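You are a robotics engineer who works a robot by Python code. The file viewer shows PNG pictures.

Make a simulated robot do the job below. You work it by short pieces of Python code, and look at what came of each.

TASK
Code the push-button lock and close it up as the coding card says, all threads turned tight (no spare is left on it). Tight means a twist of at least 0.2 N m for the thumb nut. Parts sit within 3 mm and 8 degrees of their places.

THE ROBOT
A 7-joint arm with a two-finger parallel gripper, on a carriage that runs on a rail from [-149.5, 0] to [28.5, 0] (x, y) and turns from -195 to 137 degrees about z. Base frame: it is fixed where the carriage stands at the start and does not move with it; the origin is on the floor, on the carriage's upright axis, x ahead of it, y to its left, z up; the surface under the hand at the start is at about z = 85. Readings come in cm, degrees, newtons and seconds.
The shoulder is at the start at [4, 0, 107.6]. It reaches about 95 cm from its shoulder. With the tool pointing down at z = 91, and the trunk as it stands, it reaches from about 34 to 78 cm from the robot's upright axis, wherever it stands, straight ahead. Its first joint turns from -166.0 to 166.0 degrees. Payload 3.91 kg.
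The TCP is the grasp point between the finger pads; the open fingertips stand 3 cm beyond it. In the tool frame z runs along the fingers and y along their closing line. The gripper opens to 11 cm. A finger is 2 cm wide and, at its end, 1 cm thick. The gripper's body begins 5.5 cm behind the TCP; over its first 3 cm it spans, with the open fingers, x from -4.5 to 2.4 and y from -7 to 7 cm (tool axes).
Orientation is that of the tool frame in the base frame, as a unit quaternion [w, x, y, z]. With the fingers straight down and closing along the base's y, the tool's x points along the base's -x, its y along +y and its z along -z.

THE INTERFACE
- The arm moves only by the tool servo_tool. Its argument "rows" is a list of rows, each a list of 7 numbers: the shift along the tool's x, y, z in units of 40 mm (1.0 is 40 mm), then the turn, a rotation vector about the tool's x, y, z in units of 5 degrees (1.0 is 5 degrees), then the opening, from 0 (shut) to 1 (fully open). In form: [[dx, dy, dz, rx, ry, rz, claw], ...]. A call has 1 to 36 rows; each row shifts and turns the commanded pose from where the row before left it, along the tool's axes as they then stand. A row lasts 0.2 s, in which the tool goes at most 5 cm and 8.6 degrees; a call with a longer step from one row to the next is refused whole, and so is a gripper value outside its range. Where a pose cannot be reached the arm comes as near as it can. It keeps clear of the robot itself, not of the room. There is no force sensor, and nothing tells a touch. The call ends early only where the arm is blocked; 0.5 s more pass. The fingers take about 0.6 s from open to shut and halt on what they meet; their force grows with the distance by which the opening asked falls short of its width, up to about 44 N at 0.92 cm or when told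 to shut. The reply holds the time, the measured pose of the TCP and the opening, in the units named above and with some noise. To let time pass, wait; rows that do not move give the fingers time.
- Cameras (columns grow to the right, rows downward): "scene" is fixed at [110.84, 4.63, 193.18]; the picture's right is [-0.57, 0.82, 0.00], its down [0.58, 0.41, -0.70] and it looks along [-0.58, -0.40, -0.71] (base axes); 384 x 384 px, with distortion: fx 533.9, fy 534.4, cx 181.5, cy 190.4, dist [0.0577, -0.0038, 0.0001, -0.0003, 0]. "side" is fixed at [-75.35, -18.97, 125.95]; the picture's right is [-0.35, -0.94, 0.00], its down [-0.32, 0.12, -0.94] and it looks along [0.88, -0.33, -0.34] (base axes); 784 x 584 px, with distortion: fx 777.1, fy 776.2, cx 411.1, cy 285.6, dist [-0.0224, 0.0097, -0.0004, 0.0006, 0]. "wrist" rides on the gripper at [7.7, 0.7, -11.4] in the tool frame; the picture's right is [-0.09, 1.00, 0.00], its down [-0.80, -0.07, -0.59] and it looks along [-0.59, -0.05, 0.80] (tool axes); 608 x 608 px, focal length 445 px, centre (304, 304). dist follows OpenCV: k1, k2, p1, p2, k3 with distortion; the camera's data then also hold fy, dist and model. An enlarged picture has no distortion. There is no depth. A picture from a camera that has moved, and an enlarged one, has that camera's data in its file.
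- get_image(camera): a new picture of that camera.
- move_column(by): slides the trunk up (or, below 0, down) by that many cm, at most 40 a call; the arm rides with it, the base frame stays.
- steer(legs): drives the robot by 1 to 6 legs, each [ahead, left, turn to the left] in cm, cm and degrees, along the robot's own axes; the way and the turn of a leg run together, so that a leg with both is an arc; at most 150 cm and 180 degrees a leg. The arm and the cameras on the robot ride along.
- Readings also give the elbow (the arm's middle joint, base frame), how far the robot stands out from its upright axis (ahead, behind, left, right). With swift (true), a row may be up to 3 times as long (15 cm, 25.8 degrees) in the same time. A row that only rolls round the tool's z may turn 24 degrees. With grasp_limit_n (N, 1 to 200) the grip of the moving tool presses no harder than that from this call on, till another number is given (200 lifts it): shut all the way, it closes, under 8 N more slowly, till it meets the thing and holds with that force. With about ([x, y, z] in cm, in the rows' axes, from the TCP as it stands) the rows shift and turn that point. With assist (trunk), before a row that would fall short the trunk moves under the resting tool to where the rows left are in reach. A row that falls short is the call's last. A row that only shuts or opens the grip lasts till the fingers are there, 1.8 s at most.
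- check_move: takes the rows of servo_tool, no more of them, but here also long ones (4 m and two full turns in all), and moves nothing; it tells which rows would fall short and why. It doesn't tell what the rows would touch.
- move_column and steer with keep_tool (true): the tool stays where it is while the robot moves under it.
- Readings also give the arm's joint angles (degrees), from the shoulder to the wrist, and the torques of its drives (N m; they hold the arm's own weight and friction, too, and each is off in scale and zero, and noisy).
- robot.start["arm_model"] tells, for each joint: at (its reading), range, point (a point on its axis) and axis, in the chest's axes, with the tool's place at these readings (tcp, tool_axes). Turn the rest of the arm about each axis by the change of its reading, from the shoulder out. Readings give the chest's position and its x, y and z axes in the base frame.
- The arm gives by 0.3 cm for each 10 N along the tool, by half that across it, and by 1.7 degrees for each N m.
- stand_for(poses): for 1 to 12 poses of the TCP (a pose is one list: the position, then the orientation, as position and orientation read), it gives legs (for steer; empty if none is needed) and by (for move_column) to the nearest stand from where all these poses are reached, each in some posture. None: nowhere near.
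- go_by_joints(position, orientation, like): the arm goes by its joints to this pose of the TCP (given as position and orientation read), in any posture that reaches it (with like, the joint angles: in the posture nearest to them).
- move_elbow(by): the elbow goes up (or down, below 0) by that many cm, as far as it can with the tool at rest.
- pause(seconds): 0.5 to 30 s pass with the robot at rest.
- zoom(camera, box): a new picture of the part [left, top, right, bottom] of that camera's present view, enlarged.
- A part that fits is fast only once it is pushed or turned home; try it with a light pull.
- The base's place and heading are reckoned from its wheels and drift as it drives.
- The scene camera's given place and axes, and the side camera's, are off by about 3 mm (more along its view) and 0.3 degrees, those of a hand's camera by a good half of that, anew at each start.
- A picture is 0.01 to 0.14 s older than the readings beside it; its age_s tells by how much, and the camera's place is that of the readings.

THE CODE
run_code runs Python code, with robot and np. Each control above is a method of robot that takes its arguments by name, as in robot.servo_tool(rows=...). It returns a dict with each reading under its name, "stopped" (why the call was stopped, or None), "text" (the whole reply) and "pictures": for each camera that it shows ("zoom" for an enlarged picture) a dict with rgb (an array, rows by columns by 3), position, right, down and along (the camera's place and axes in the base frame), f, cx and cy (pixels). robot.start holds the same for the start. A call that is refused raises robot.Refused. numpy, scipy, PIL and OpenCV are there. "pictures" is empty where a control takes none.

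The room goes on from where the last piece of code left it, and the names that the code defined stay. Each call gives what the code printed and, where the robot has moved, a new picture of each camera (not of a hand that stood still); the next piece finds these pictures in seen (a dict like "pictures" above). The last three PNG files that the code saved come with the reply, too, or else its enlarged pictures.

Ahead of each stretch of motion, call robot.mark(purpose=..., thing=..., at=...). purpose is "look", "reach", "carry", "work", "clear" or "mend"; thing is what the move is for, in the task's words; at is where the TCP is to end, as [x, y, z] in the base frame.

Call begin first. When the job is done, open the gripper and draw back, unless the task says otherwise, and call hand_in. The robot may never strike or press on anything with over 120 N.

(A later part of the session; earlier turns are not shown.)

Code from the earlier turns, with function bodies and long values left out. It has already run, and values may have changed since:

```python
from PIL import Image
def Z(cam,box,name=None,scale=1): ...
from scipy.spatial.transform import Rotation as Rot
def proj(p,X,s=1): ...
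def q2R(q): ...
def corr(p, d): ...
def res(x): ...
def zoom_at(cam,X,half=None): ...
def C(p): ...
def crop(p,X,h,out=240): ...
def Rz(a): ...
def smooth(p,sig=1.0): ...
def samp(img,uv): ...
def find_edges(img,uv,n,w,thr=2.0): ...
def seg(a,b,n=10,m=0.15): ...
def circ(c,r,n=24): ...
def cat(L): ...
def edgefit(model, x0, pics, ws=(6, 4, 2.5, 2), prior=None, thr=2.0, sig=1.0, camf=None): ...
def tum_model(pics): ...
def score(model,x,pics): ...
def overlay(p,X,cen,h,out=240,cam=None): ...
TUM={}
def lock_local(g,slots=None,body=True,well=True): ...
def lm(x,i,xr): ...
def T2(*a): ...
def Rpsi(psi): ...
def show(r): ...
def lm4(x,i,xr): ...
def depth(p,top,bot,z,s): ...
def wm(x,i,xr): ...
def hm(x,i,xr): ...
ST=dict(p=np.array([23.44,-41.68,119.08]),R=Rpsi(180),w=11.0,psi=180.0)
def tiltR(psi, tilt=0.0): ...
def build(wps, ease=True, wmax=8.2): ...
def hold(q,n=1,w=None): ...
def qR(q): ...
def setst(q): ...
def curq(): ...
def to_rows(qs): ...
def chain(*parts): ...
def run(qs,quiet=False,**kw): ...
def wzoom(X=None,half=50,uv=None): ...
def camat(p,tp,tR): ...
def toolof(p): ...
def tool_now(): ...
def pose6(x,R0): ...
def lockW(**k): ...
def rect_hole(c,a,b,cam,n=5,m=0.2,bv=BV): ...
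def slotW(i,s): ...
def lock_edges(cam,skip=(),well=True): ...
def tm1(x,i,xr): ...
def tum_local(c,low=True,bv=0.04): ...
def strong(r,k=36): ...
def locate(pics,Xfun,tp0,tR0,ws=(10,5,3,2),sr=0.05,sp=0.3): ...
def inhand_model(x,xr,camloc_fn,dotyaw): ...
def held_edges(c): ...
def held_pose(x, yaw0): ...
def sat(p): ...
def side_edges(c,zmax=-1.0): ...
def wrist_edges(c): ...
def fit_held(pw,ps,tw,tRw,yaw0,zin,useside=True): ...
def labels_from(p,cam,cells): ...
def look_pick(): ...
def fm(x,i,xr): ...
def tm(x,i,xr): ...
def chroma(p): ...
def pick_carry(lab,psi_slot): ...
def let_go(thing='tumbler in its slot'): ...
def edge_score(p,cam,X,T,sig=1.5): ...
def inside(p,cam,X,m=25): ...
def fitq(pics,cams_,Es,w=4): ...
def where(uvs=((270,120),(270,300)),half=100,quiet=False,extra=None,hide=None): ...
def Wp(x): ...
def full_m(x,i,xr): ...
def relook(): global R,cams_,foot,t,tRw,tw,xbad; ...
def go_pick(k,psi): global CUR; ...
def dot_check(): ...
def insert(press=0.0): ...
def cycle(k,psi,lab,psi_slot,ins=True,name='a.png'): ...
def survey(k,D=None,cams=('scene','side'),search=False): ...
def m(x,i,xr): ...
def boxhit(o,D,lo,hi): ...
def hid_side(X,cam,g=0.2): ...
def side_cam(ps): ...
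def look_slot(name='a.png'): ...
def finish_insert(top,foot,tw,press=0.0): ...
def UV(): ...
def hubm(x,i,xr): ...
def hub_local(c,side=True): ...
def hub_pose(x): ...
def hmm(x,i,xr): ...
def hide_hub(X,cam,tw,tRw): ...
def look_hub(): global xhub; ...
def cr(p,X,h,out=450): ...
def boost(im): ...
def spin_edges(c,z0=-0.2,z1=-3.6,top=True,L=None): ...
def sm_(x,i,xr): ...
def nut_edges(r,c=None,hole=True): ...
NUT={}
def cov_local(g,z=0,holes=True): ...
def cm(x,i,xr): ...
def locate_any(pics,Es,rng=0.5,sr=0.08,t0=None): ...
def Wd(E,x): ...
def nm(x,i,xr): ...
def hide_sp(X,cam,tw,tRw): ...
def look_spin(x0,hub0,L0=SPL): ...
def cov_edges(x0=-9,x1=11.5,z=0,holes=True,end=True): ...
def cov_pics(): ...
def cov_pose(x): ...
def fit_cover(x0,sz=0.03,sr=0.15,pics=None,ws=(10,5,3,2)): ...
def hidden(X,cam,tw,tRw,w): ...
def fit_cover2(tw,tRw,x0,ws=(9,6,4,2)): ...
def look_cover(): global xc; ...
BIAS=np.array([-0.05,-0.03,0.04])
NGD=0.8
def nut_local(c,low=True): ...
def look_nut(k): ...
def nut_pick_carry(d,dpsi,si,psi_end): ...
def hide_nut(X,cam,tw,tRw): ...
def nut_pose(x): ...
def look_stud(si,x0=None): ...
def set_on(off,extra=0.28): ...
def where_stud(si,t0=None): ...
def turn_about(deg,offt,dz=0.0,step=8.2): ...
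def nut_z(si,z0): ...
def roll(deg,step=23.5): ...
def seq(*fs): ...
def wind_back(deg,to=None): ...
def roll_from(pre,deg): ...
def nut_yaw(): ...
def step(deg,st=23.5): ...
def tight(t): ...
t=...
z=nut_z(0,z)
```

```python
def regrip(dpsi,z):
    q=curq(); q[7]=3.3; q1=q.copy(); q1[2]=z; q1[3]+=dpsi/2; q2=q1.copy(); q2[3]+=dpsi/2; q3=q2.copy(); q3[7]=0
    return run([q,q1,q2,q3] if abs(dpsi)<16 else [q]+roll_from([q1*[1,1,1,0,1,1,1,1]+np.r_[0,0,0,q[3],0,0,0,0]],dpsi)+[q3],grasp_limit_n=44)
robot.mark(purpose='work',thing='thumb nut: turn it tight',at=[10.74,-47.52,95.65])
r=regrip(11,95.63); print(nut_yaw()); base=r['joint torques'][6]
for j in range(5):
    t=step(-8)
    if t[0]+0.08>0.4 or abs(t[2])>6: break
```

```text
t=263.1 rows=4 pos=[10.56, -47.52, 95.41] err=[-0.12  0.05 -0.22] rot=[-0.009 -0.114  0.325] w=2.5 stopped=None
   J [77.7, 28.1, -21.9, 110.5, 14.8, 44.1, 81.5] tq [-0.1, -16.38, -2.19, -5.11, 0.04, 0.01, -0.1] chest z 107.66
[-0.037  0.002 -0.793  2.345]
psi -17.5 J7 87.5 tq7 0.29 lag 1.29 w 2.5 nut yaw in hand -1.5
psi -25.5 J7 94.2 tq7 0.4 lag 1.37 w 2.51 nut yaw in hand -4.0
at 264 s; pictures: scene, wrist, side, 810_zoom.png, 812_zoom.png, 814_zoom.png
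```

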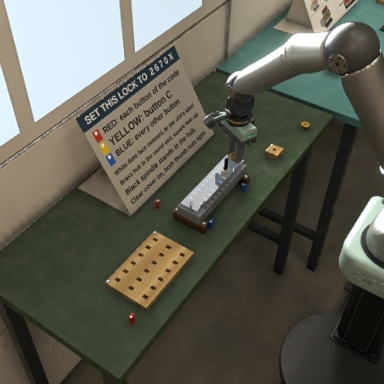

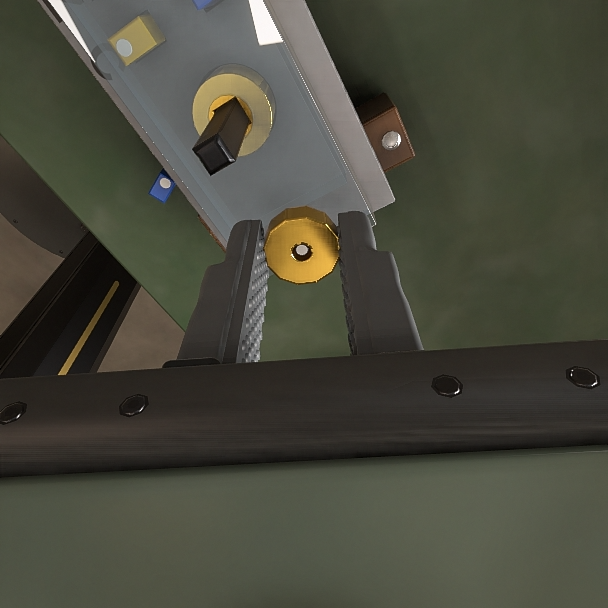

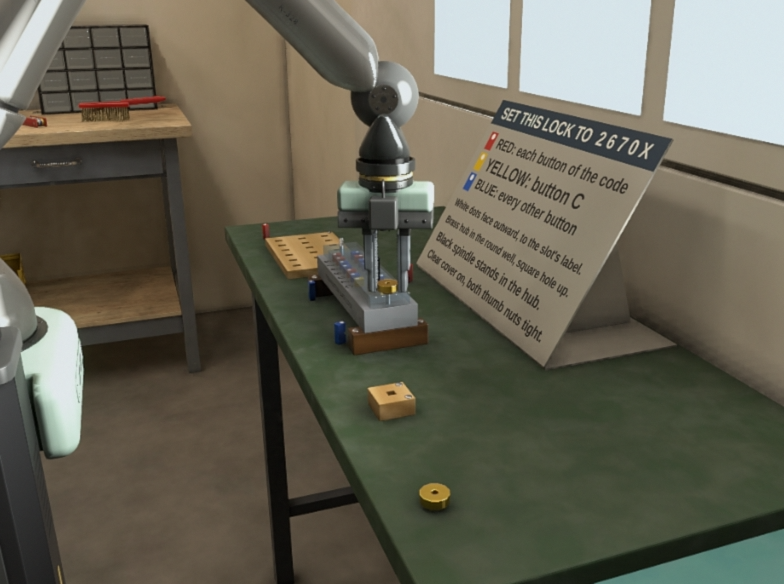

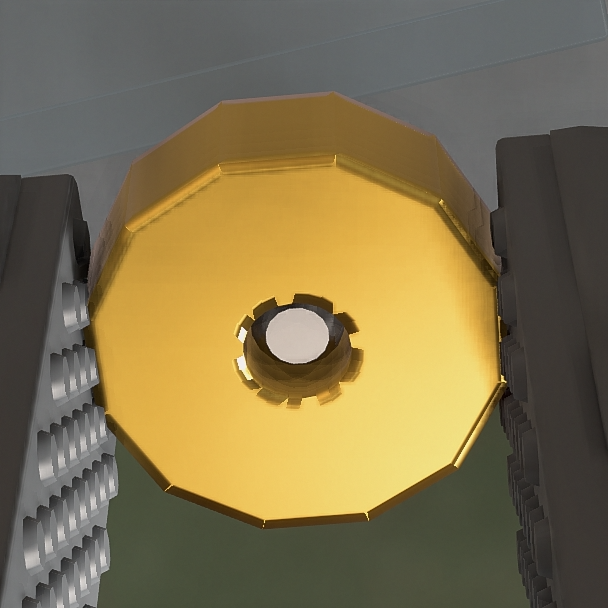

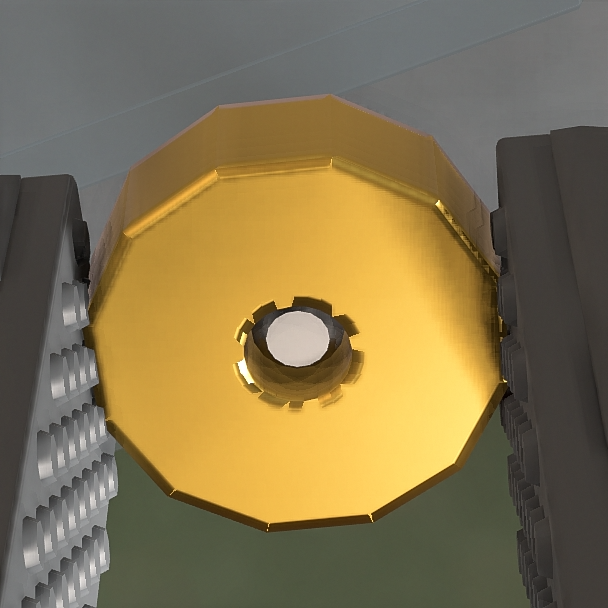

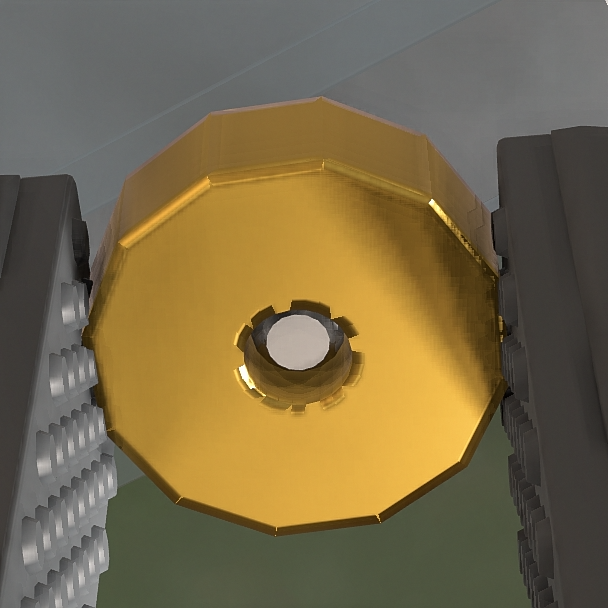

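```python
OPEN=3.4; let_go('tight thumb nut')
a=ST['p'].copy(); N=NUT['nut2']; N[2]=86.28; T=N[:3]+BIAS
robot.mark(purpose='reach',thing='second thumb nut',at=[float(N[0]),float(N[1]),float(N[2]+3-NGD)])
qs=chain([dict(p=np.r_[a[:2],99.0],v=1.5,r=1.5),dict(p=np.r_[T[:2],97.0],psi=69.0,v=3.6,r=3.5),dict(p=T+[0,0,3.8],v=2.2)])
c=robot.check_move(rows=to_rows(qs))['text']; assert 'every row' in c,c
r=run(qs); d,dpsi,q=look_nut('nut2')
```

```text
t=268.8 rows=17 pos=[-22.47, -40.74, 90.27] err=[-0.043 -0.19   0.15 ] rot=[-0.094 -0.065  0.477] w=3.41 stopped=None
   J [127.1, 40.8, -7.8, 95.6, 7.5, 44.1, -27.5] tq [-0.96, -20.1, -1.49, -6.45, -0.01, -0.09, -0.08] chest z 107.67
nut2 vs map [ 0.11   0.111  0.024 -0.016] in tool [ 0.324 -0.069  3.863] dpsi -0.05 inl 0.72
at 269 s; pictures: scene, wrist, side, a.png
```

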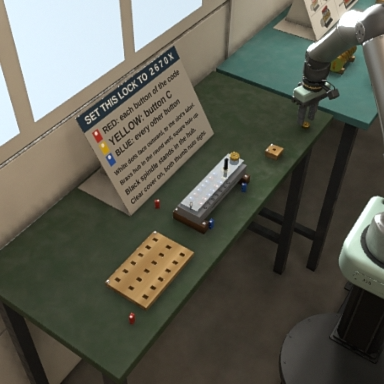

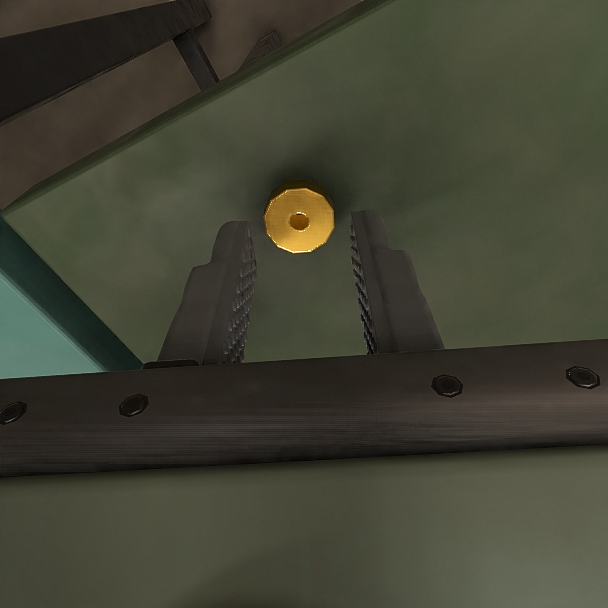

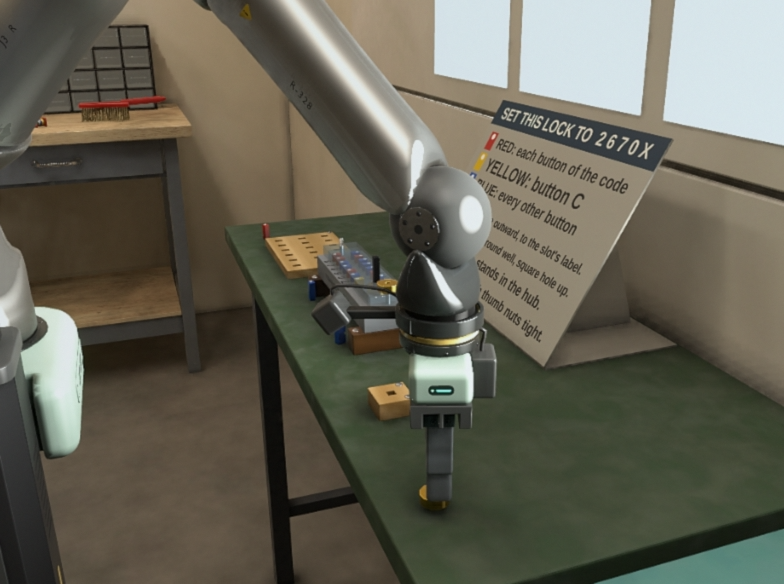

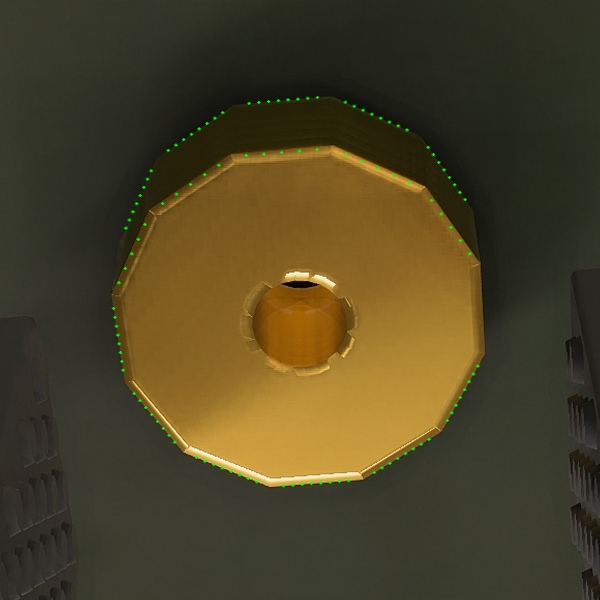

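```python
r=nut_pick_carry(d,dpsi,1,189.0)
xn,off,tw,tRw=look_stud(1)
```

```text
t=270.9 rows=5 pos=[-22.42, -40.45, 88.51] err=[-0.037 -0.216  0.054] rot=[-0.094 -0.065  0.367] w=2.57 stopped=None
   J [127.4, 42.2, -7.6, 96.5, 7.9, 41.8, -28.0] tq [-0.03, -19.75, -1.77, -6.31, -0.08, 0.0, -0.07] chest z 107.67
t=276.2 rows=24 pos=[32.25, -47.43, 97.33] err=[-0.11  0.12  0.04] rot=[-0.096 -0.237  0.404] w=2.57 stopped=None
   J [89.1, 30.3, 24.5, 104.2, -15.9, 48.8, -66.2] tq [-0.84, -17.11, 1.19, -6.76, -0.15, -0.07, -0.02] chest z 107.7
tool [ 32.376 -47.393  97.295] cmd-true [-0.016 -0.157 -0.005] cam-true [-0.198  0.011  0.126] read-true [-0.126 -0.037  0.035] dr [ 0.018 -0.    -0.09 ] inliers 0.96
nut in hand [-0.088  0.023  2.116  1.35  -0.105  0.369] 0.37 foot-stud tip [0.077 0.133 0.53 ] axis [-0.012  0.023  1.   ]
at 276 s; pictures: scene, wrist, side, a.png
```

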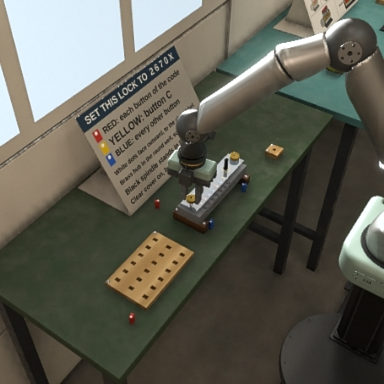

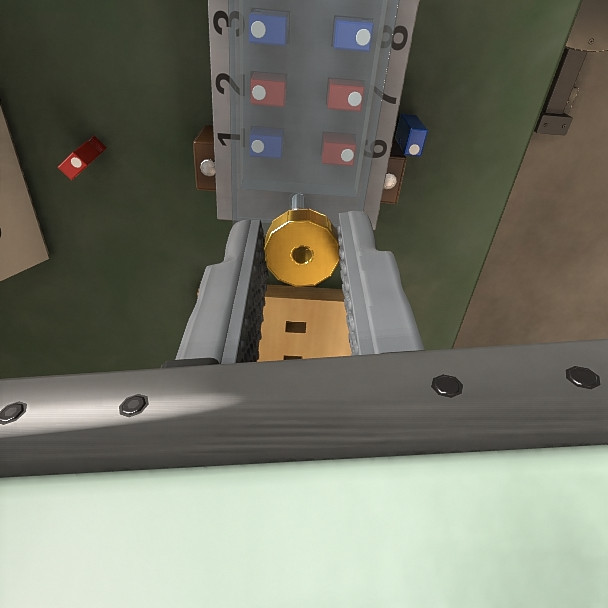

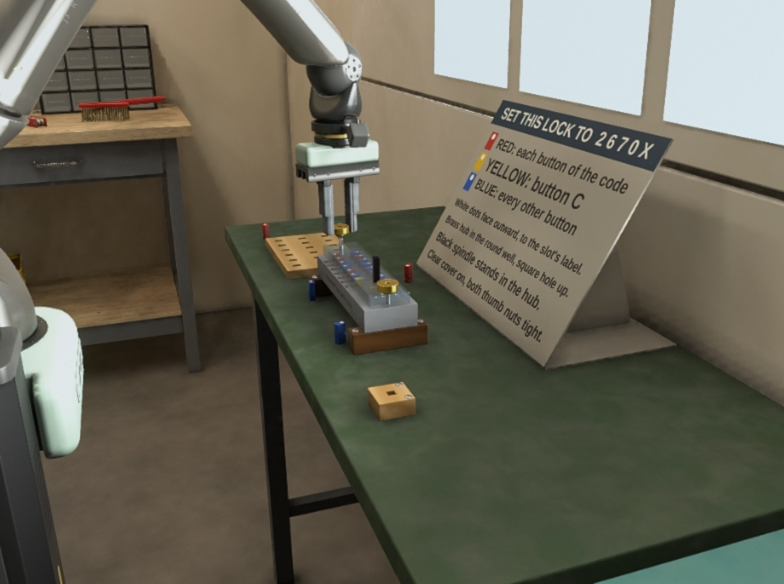

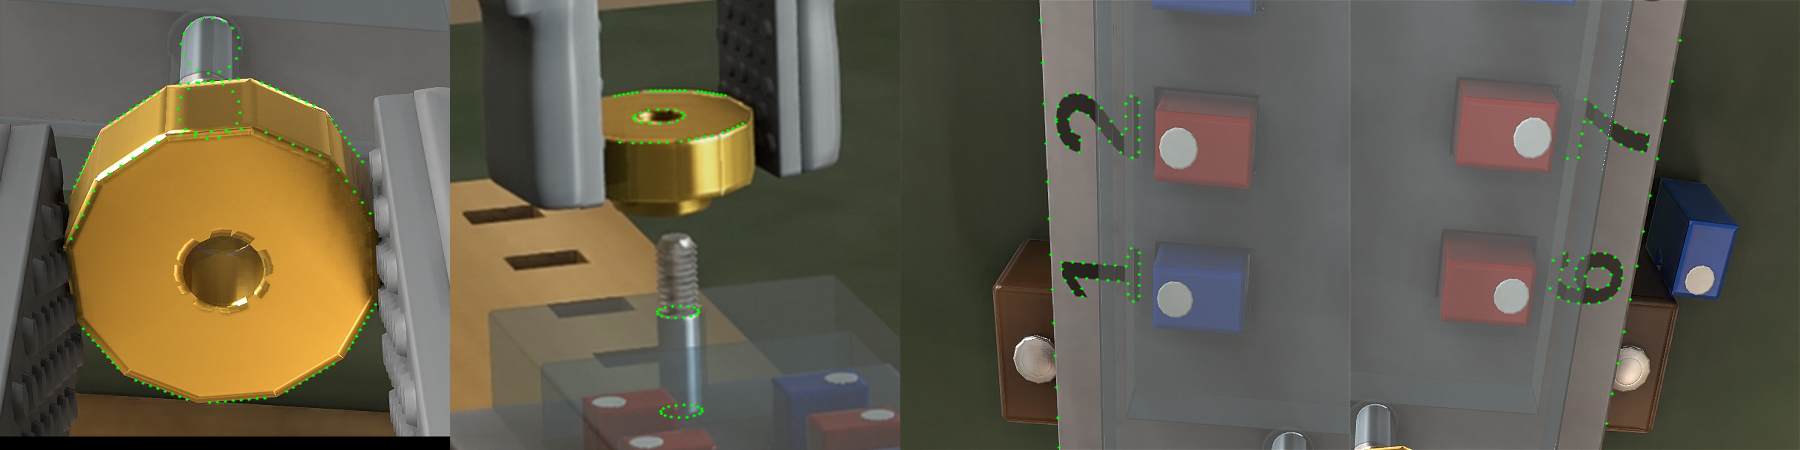

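```python
r=set_on(np.array([0.065,0.16,0.53]),0.3); xn,off,tw,tRw=look_stud(1,xn)
assert off[2]<-0.18 and np.hypot(*off[:2])<0.15
robot.mark(purpose='work',thing='second thumb nut: start it on the stud',at=[float(v) for v in ST['p']+[0,0,-0.5]])
a=curq(); q1=a.copy(); q1[:3]+=[-0.7*off[0],-0.7*off[1],-0.2]; q2=q1.copy(); q2[2]=a[2]-(0.68+off[2])-0.2
r=run([q1,q2]); xn,off,tw,tRw=look_stud(1,xn); z=nut_z(1,93.97)
```

```text
t=277.3 rows=4 pos=[32.29, -47.54, 96.49] err=[-0.005  0.17   0.03 ] rot=[ 0.018 -0.228  0.404] w=2.57 stopped=None
   J [88.9, 31.2, 24.1, 104.1, -16.3, 48.0, -66.1] tq [-0.55, -16.94, 1.19, -7.1, -0.09, -0.07, -0.1] chest z 107.7
tool [ 32.329 -47.589  96.485] cmd-true [-0.034 -0.121 -0.025] cam-true [-0.085 -0.082  0.124] read-true [-0.039  0.049  0.005] dr [ 0.017 -0.001 -0.054] inliers 0.98
nut in hand [-0.082  0.025  2.105  1.454 -0.044  0.326] 0.41 foot-stud tip [ 0.022 -0.061 -0.269] axis [-0.011  0.025  1.   ]
t=277.8 rows=2 pos=[32.12, -47.57, 96.13] err=[-0.16   0.097  0.281] rot=[ 0.009 -0.114  0.404] w=2.58 stopped=None
   J [88.7, 31.6, 23.9, 104.3, -16.5, 47.6, -65.9] tq [-1.86, -14.21, 1.69, -5.62, 0.13, -0.43, -0.03] chest z 107.71
tool [ 32.289 -47.548  96.099] cmd-true [-0.009 -0.119 -0.25 ] cam-true [-0.149 -0.101  0.119] read-true [-0.169 -0.022  0.031] dr [-0.002  0.003  0.042] inliers 0.97
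nut in hand [-0.073  0.026  2.115  1.32   0.014  0.355] 0.37 foot-stud tip [-0.034 -0.022 -0.665] axis [-0.008  0.023  1.   ]
nut top [ 93.97  -47.496] gap to cover 0.4 n 52
at 278 s; pictures: scene, wrist, side, a.png
```

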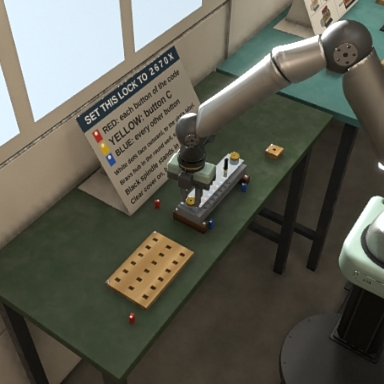

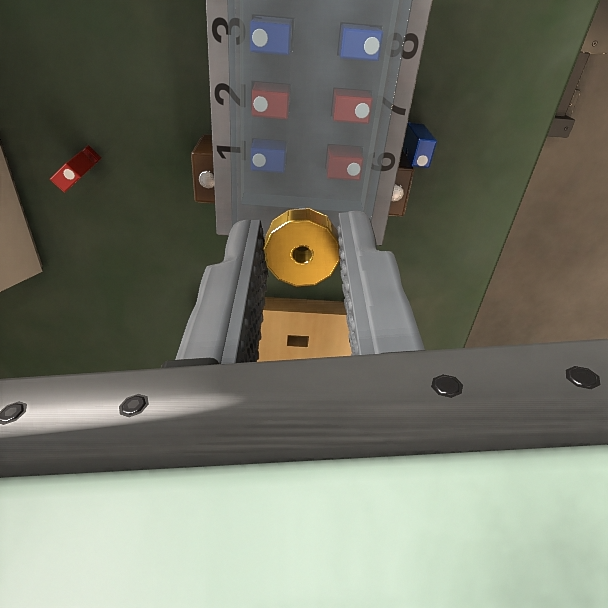

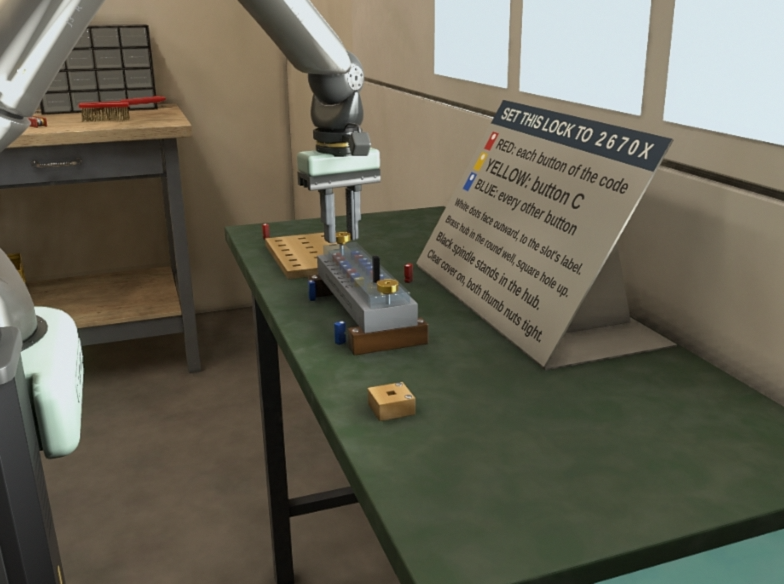

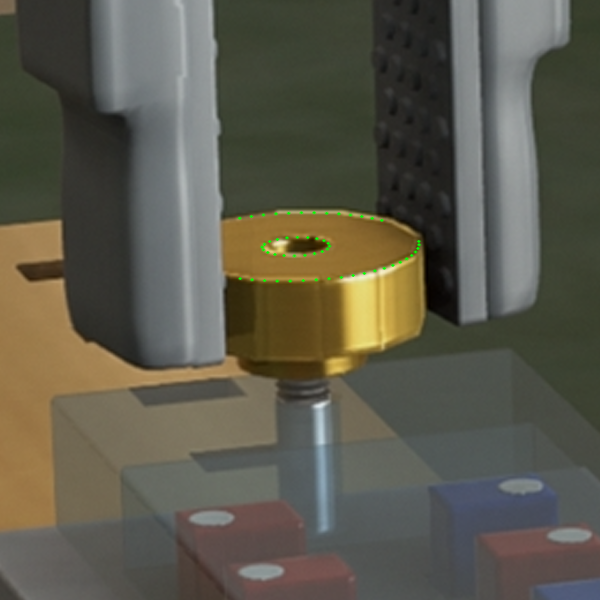

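```python
qs=turn_about(-270,np.array([-0.07,0.015,0]),-0.02); c=robot.check_move(rows=to_rows(qs))['text']; assert 'every row' in c,c
robot.mark(purpose='work',thing='second thumb nut: screw it down',at=[32.39,-47.52,95.7])
r=run(qs); z_=nut_z(1,z); assert z-z_>0.03; z=z_
def wind_back(deg,to=None):
    def sh():
        q=curq()
        if to is not None: q[:3]=to; return [q]
        return []
    return run(seq(lambda:hold(curq(),1,3.3),lambda:roll_from(sh(),deg),lambda:hold(curq(),1,0.0)),grasp_limit_n=44)
r=wind_back(330,np.array([32.35,-47.63,95.68])); t=step(-330); z=nut_z(1,z-0.05); assert not tight(t)
r=wind_back(330); t=step(-330); z=nut_z(1,z-0.05)
```

```text
t=284.8 rows=33 pos=[32.29, -47.62, 96.02] err=[-0.082  0.088  0.191] rot=[-0.323 -0.025  0.406] w=2.57 stopped=None
   J [39.2, 36.0, -40.9, 104.5, 29.9, 50.4, 166.6] tq [-1.4, -15.34, -3.01, -4.6, 0.28, 0.48, -0.08] chest z 107.63
nut top [ 93.881 -47.501] gap to cover 0.311 n 19
t=289.6 rows=19 pos=[32.18, -47.44, 95.72] err=[-0.17  0.19  0.04] rot=[-0.065  0.094  0.383] w=2.5 stopped=None
   J [94.8, 33.8, 32.4, 104.5, -23.5, 48.5, -120.1] tq [-0.91, -17.13, 2.37, -6.25, 0.06, -0.37, -0.05] chest z 107.58
psi -81.0 J7 164.6 tq7 -0.06 lag 0.08 w 2.5 nut yaw in hand -0.5
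nut top [ 93.789 -47.5  ] gap to cover 0.219 n 19
t=297.7 rows=18 pos=[32.22, -47.39, 95.73] err=[-0.13  0.24  0.05] rot=[-0.094 -0.065  0.477] w=2.5 stopped=None
   J [95.0, 33.5, 32.6, 104.6, -23.2, 48.6, -120.3] tq [0.07, -16.93, 1.87, -6.02, -0.08, 0.11, -0.07] chest z 107.53
psi -81.0 J7 164.4 tq7 -0.01 lag 0.24 w 2.5 nut yaw in hand -0.1
nut top [ 93.69 -47.5 ] gap to cover 0.12 n 18
at 301 s; pictures: scene, wrist, side, a.png
```

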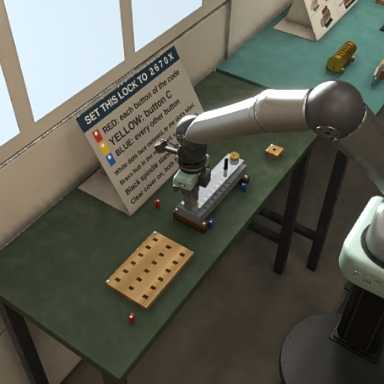

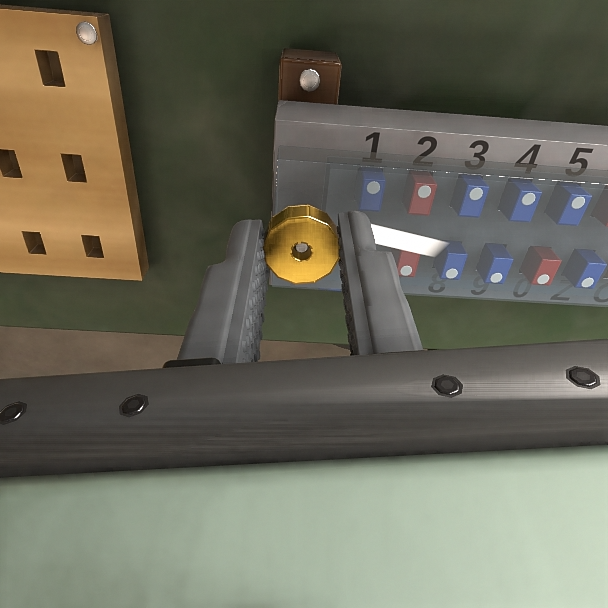

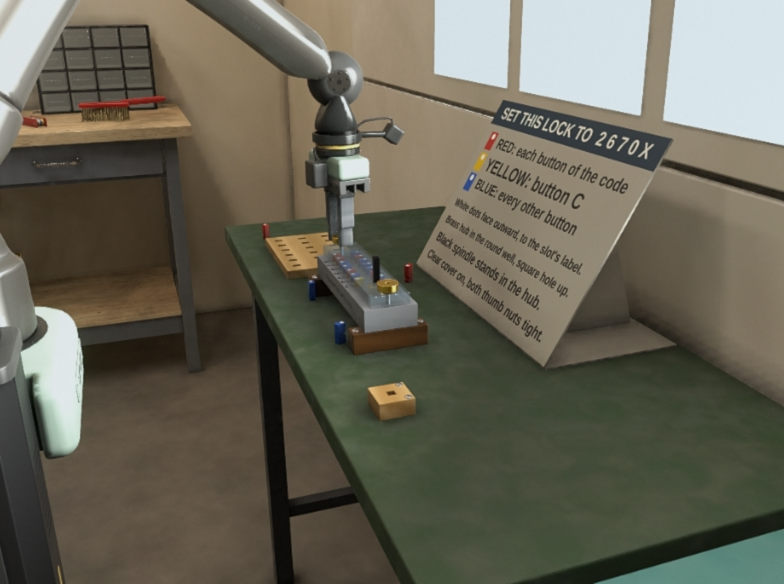

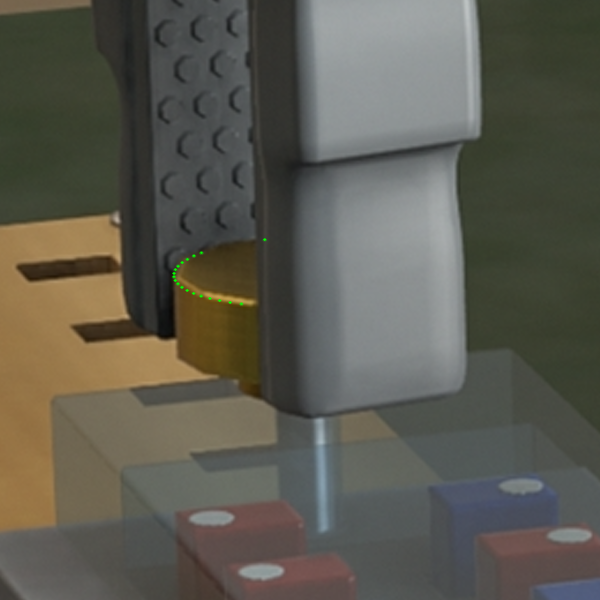

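```python
r=wind_back(330); t=step(-330); z=nut_z(1,z-0.05); assert not tight(t)
robot.mark(purpose='work',thing='second thumb nut: turn it tight',at=[32.39,-47.52,95.6])
r=wind_back(300,np.array([32.35,-47.63,95.6])); t=step(-150)
while ST['psi']>-70 and t[0]+0.08<0.38 and abs(t[2])<3.5:
    t=step(-20 if t[0]+0.08<0.13 else -8)
z=nut_z(1,z)
```

```text
t=305.6 rows=18 pos=[32.24, -47.56, 95.64] err=[-0.11  0.07 -0.04] rot=[0.189 0.13  0.224] w=2.5 stopped=None
   J [95.2, 34.0, 32.9, 104.4, -23.8, 48.8, -119.7] tq [-0.45, -16.93, 2.45, -6.11, 0.01, -0.03, -0.14] chest z 107.63
psi -81.0 J7 164.5 tq7 -0.04 lag 0.08 w 2.5 nut yaw in hand -0.4
nut top [ 93.605 -47.499] gap to cover 0.035 n 19
t=313.7 rows=17 pos=[32.36, -47.41, 95.56] err=[ 0.01  0.22 -0.04] rot=[ 0.254 -0.032  0.516] w=2.5 stopped=None
   J [90.4, 32.4, 26.4, 104.3, -18.6, 47.8, -94.2] tq [-0.62, -17.11, 1.26, -6.51, -0.15, -0.13, 0.04] chest z 107.63
psi 69.0 J7 36.1 tq7 -0.1 lag 0.06 w 2.5 nut yaw in hand 0.9
psi 49.0 J7 53.1 tq7 -0.1 lag 0.18 w 2.5 nut yaw in hand -0.2
psi 29.0 J7 69.7 tq7 0.1 lag 0.55 w 2.5 nut yaw in hand 0.2
psi 21.0 J7 76.5 tq7 0.22 lag 0.68 w 2.5 nut yaw in hand 0.2
psi 13.0 J7 83.1 tq7 0.29 lag 1.01 w 2.5 nut yaw in hand -1.6
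psi 5.0 J7 89.6 tq7 0.45 lag 1.42 w 2.51 nut yaw in hand -3.2
nut top [ 93.57  -47.496] gap to cover 0.0 n 52
at 318 s; pictures: scene, wrist, side, a.png
```

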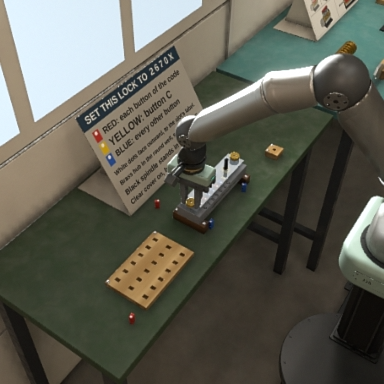

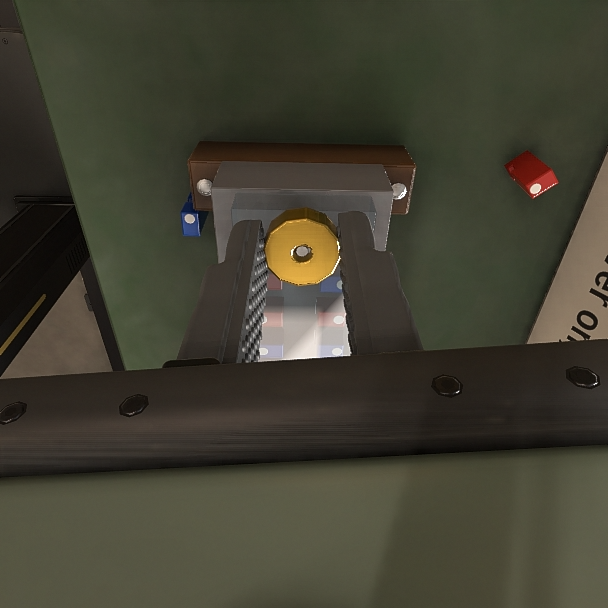

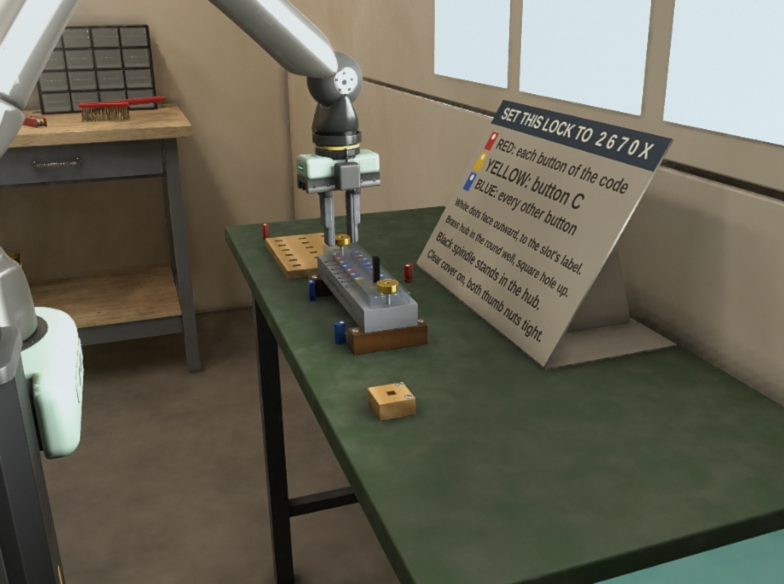

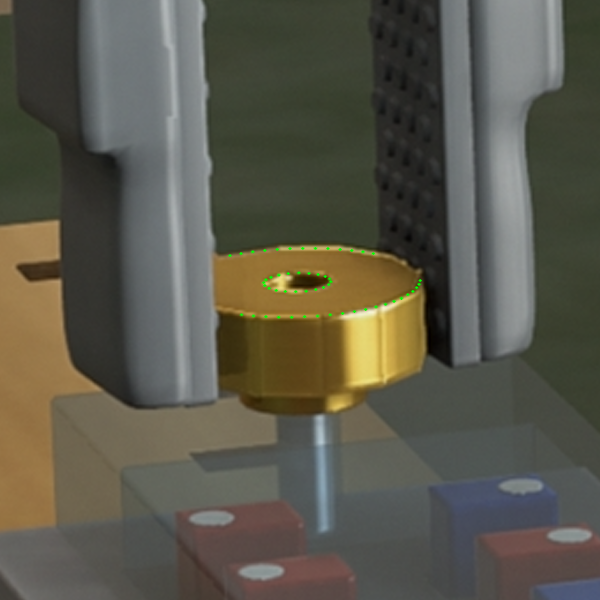

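```python
a=ST['p'].copy(); robot.mark(purpose='clear',thing='finished lock',at=[33.0,-44.0,112.0])
r=run(chain(('hold',1,3.6),[dict(p=a+[0,0,5],v=1.6,r=2),dict(p=[33.0,-44.0,112.0],w=11,v=3)]))
p=Z('side',[290,215,440,345],'a.png',1.5); p=Z('scene',[168,142,258,232],'b.png',2.5)
for k in['r_b','r_d','b_g','b_i']:
    x0=TUM[k].copy(); pics=[zoom_at(c,x0[:3]-[0,0,1.3]) for c in(('scene',) if k=='b_g' else('scene','side'))]; m=tum_model(pics)
    x,e,n,_=edgefit(m,x0,pics,ws=(4,3,2),prior=lambda x:strong([(x[2]-x0[2])/0.01])); print('spare',k,(x-x0).round(2),round(fitq(pics,[C(p) for p in pics],[m(x,i,x) for i in range(len(pics))],3),2))
pf=robot.get_image(camera='wrist')['pictures']['wrist']; u,v=proj(pf,[21.5,-47.5,91.5]); p=wzoom(uv=(u,v),half=150); Image.fromarray(p['rgb']).resize((1000,1000),Image.LANCZOS).save('c.png')
```

```text
t=320.9 rows=9 pos=[32.94, -43.84, 112.21] err=[-0.06  0.16  0.21] rot=[-0.099 -0.348  0.502] w=11.02 stopped=None
   J [44.8, 15.4, -27.7, 99.7, 8.1, 66.7, 100.0] tq [-0.36, -12.91, -2.06, -8.25, -0.07, 0.04, -0.04] chest z 107.61
spare r_b [-0.01  0.   -0.   -0.77] 0.94
spare r_d [ 0.    0.   -0.    0.39] 0.91
spare b_g [-0.    0.   -0.    2.57] 0.96
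spare b_i [-0.   0.  -0.  -0.4] 0.92
at 321 s; pictures: scene, wrist, side, a.png, b.png, c.png
```

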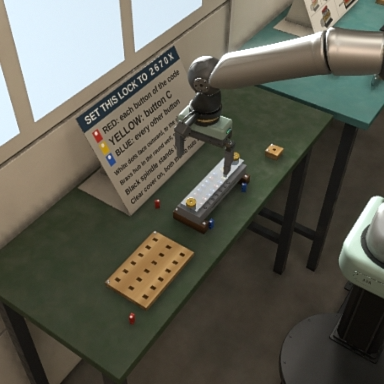

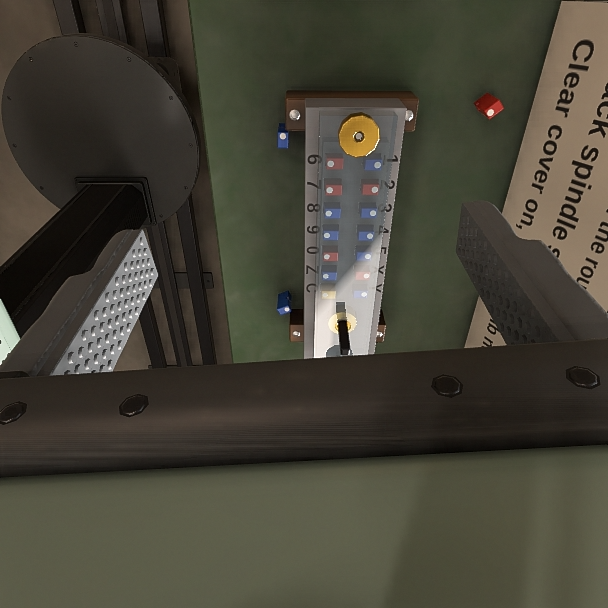

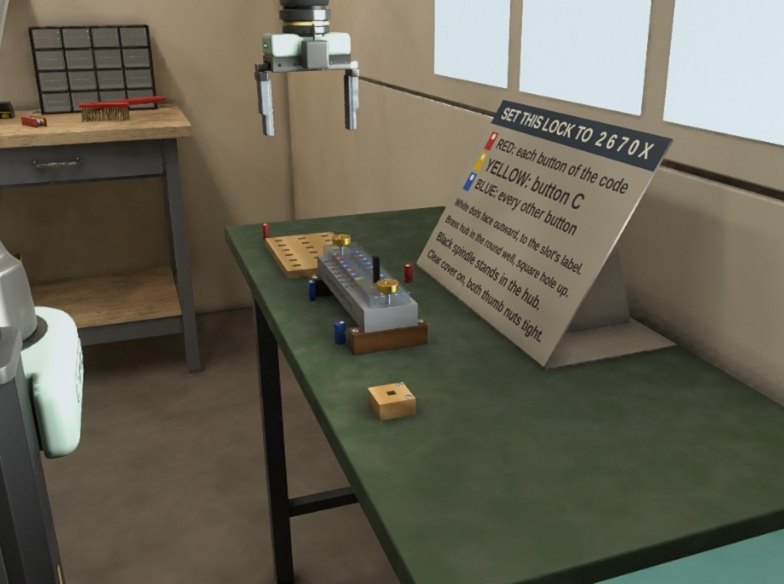

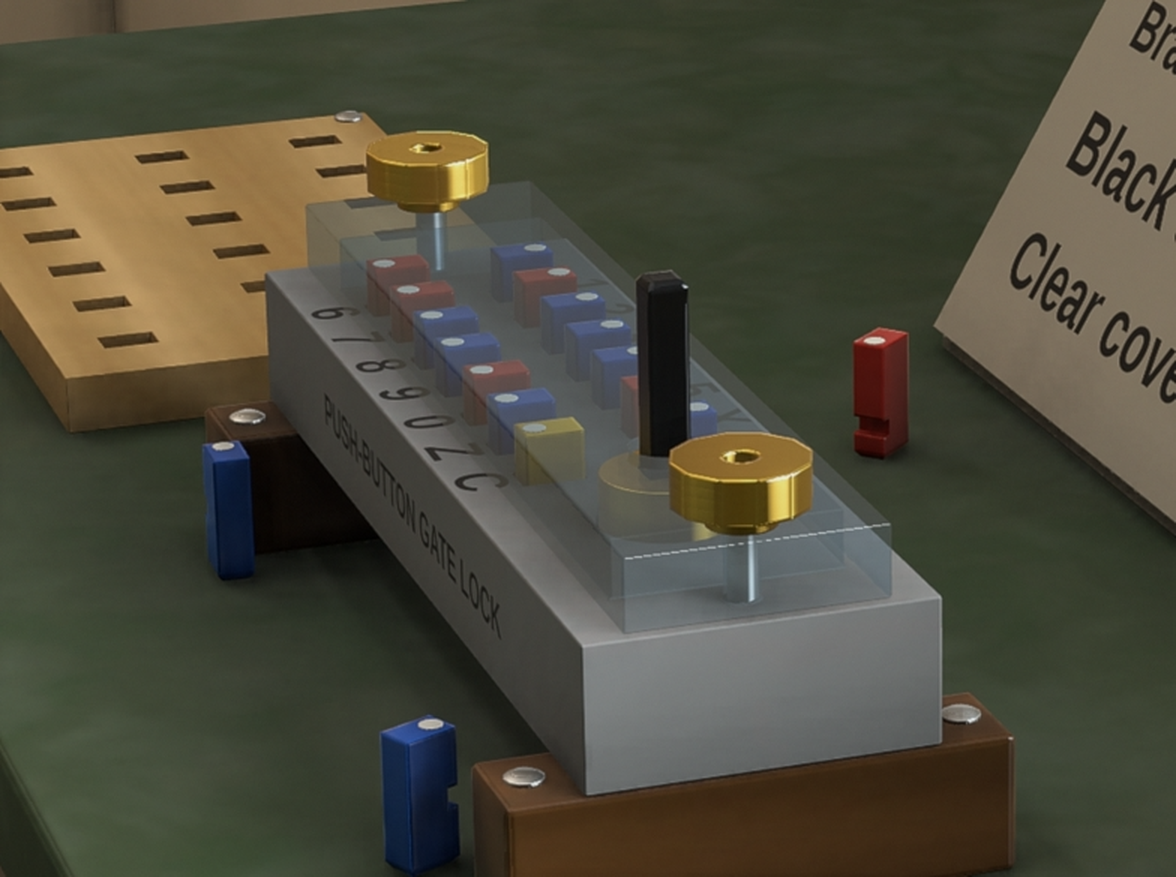

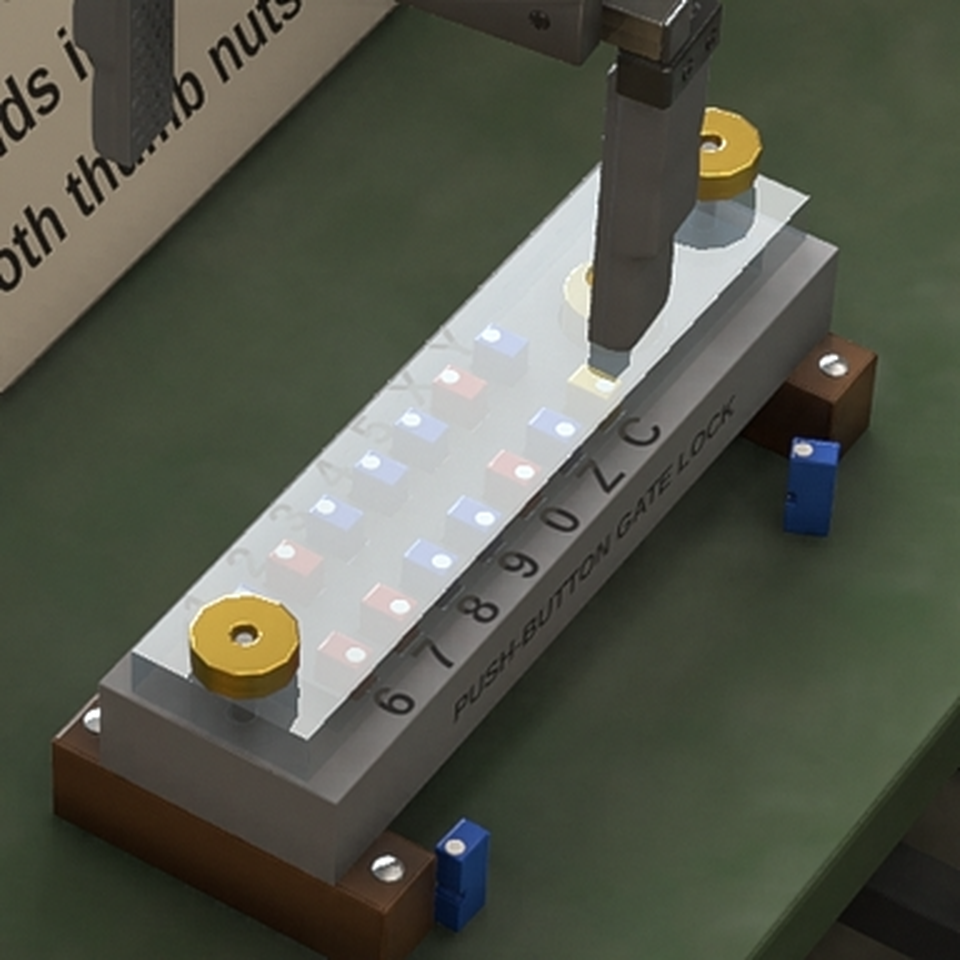

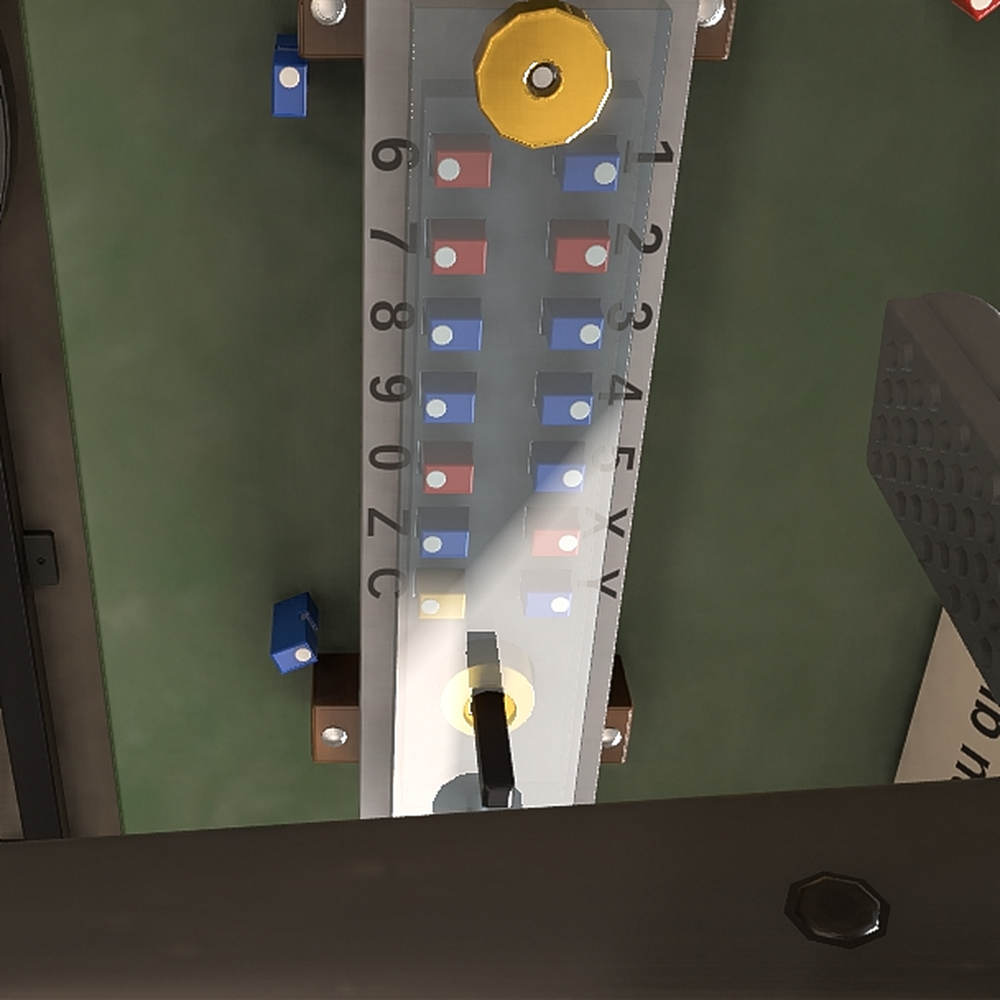

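Request:
hand_in()

```text
Handed in.
```

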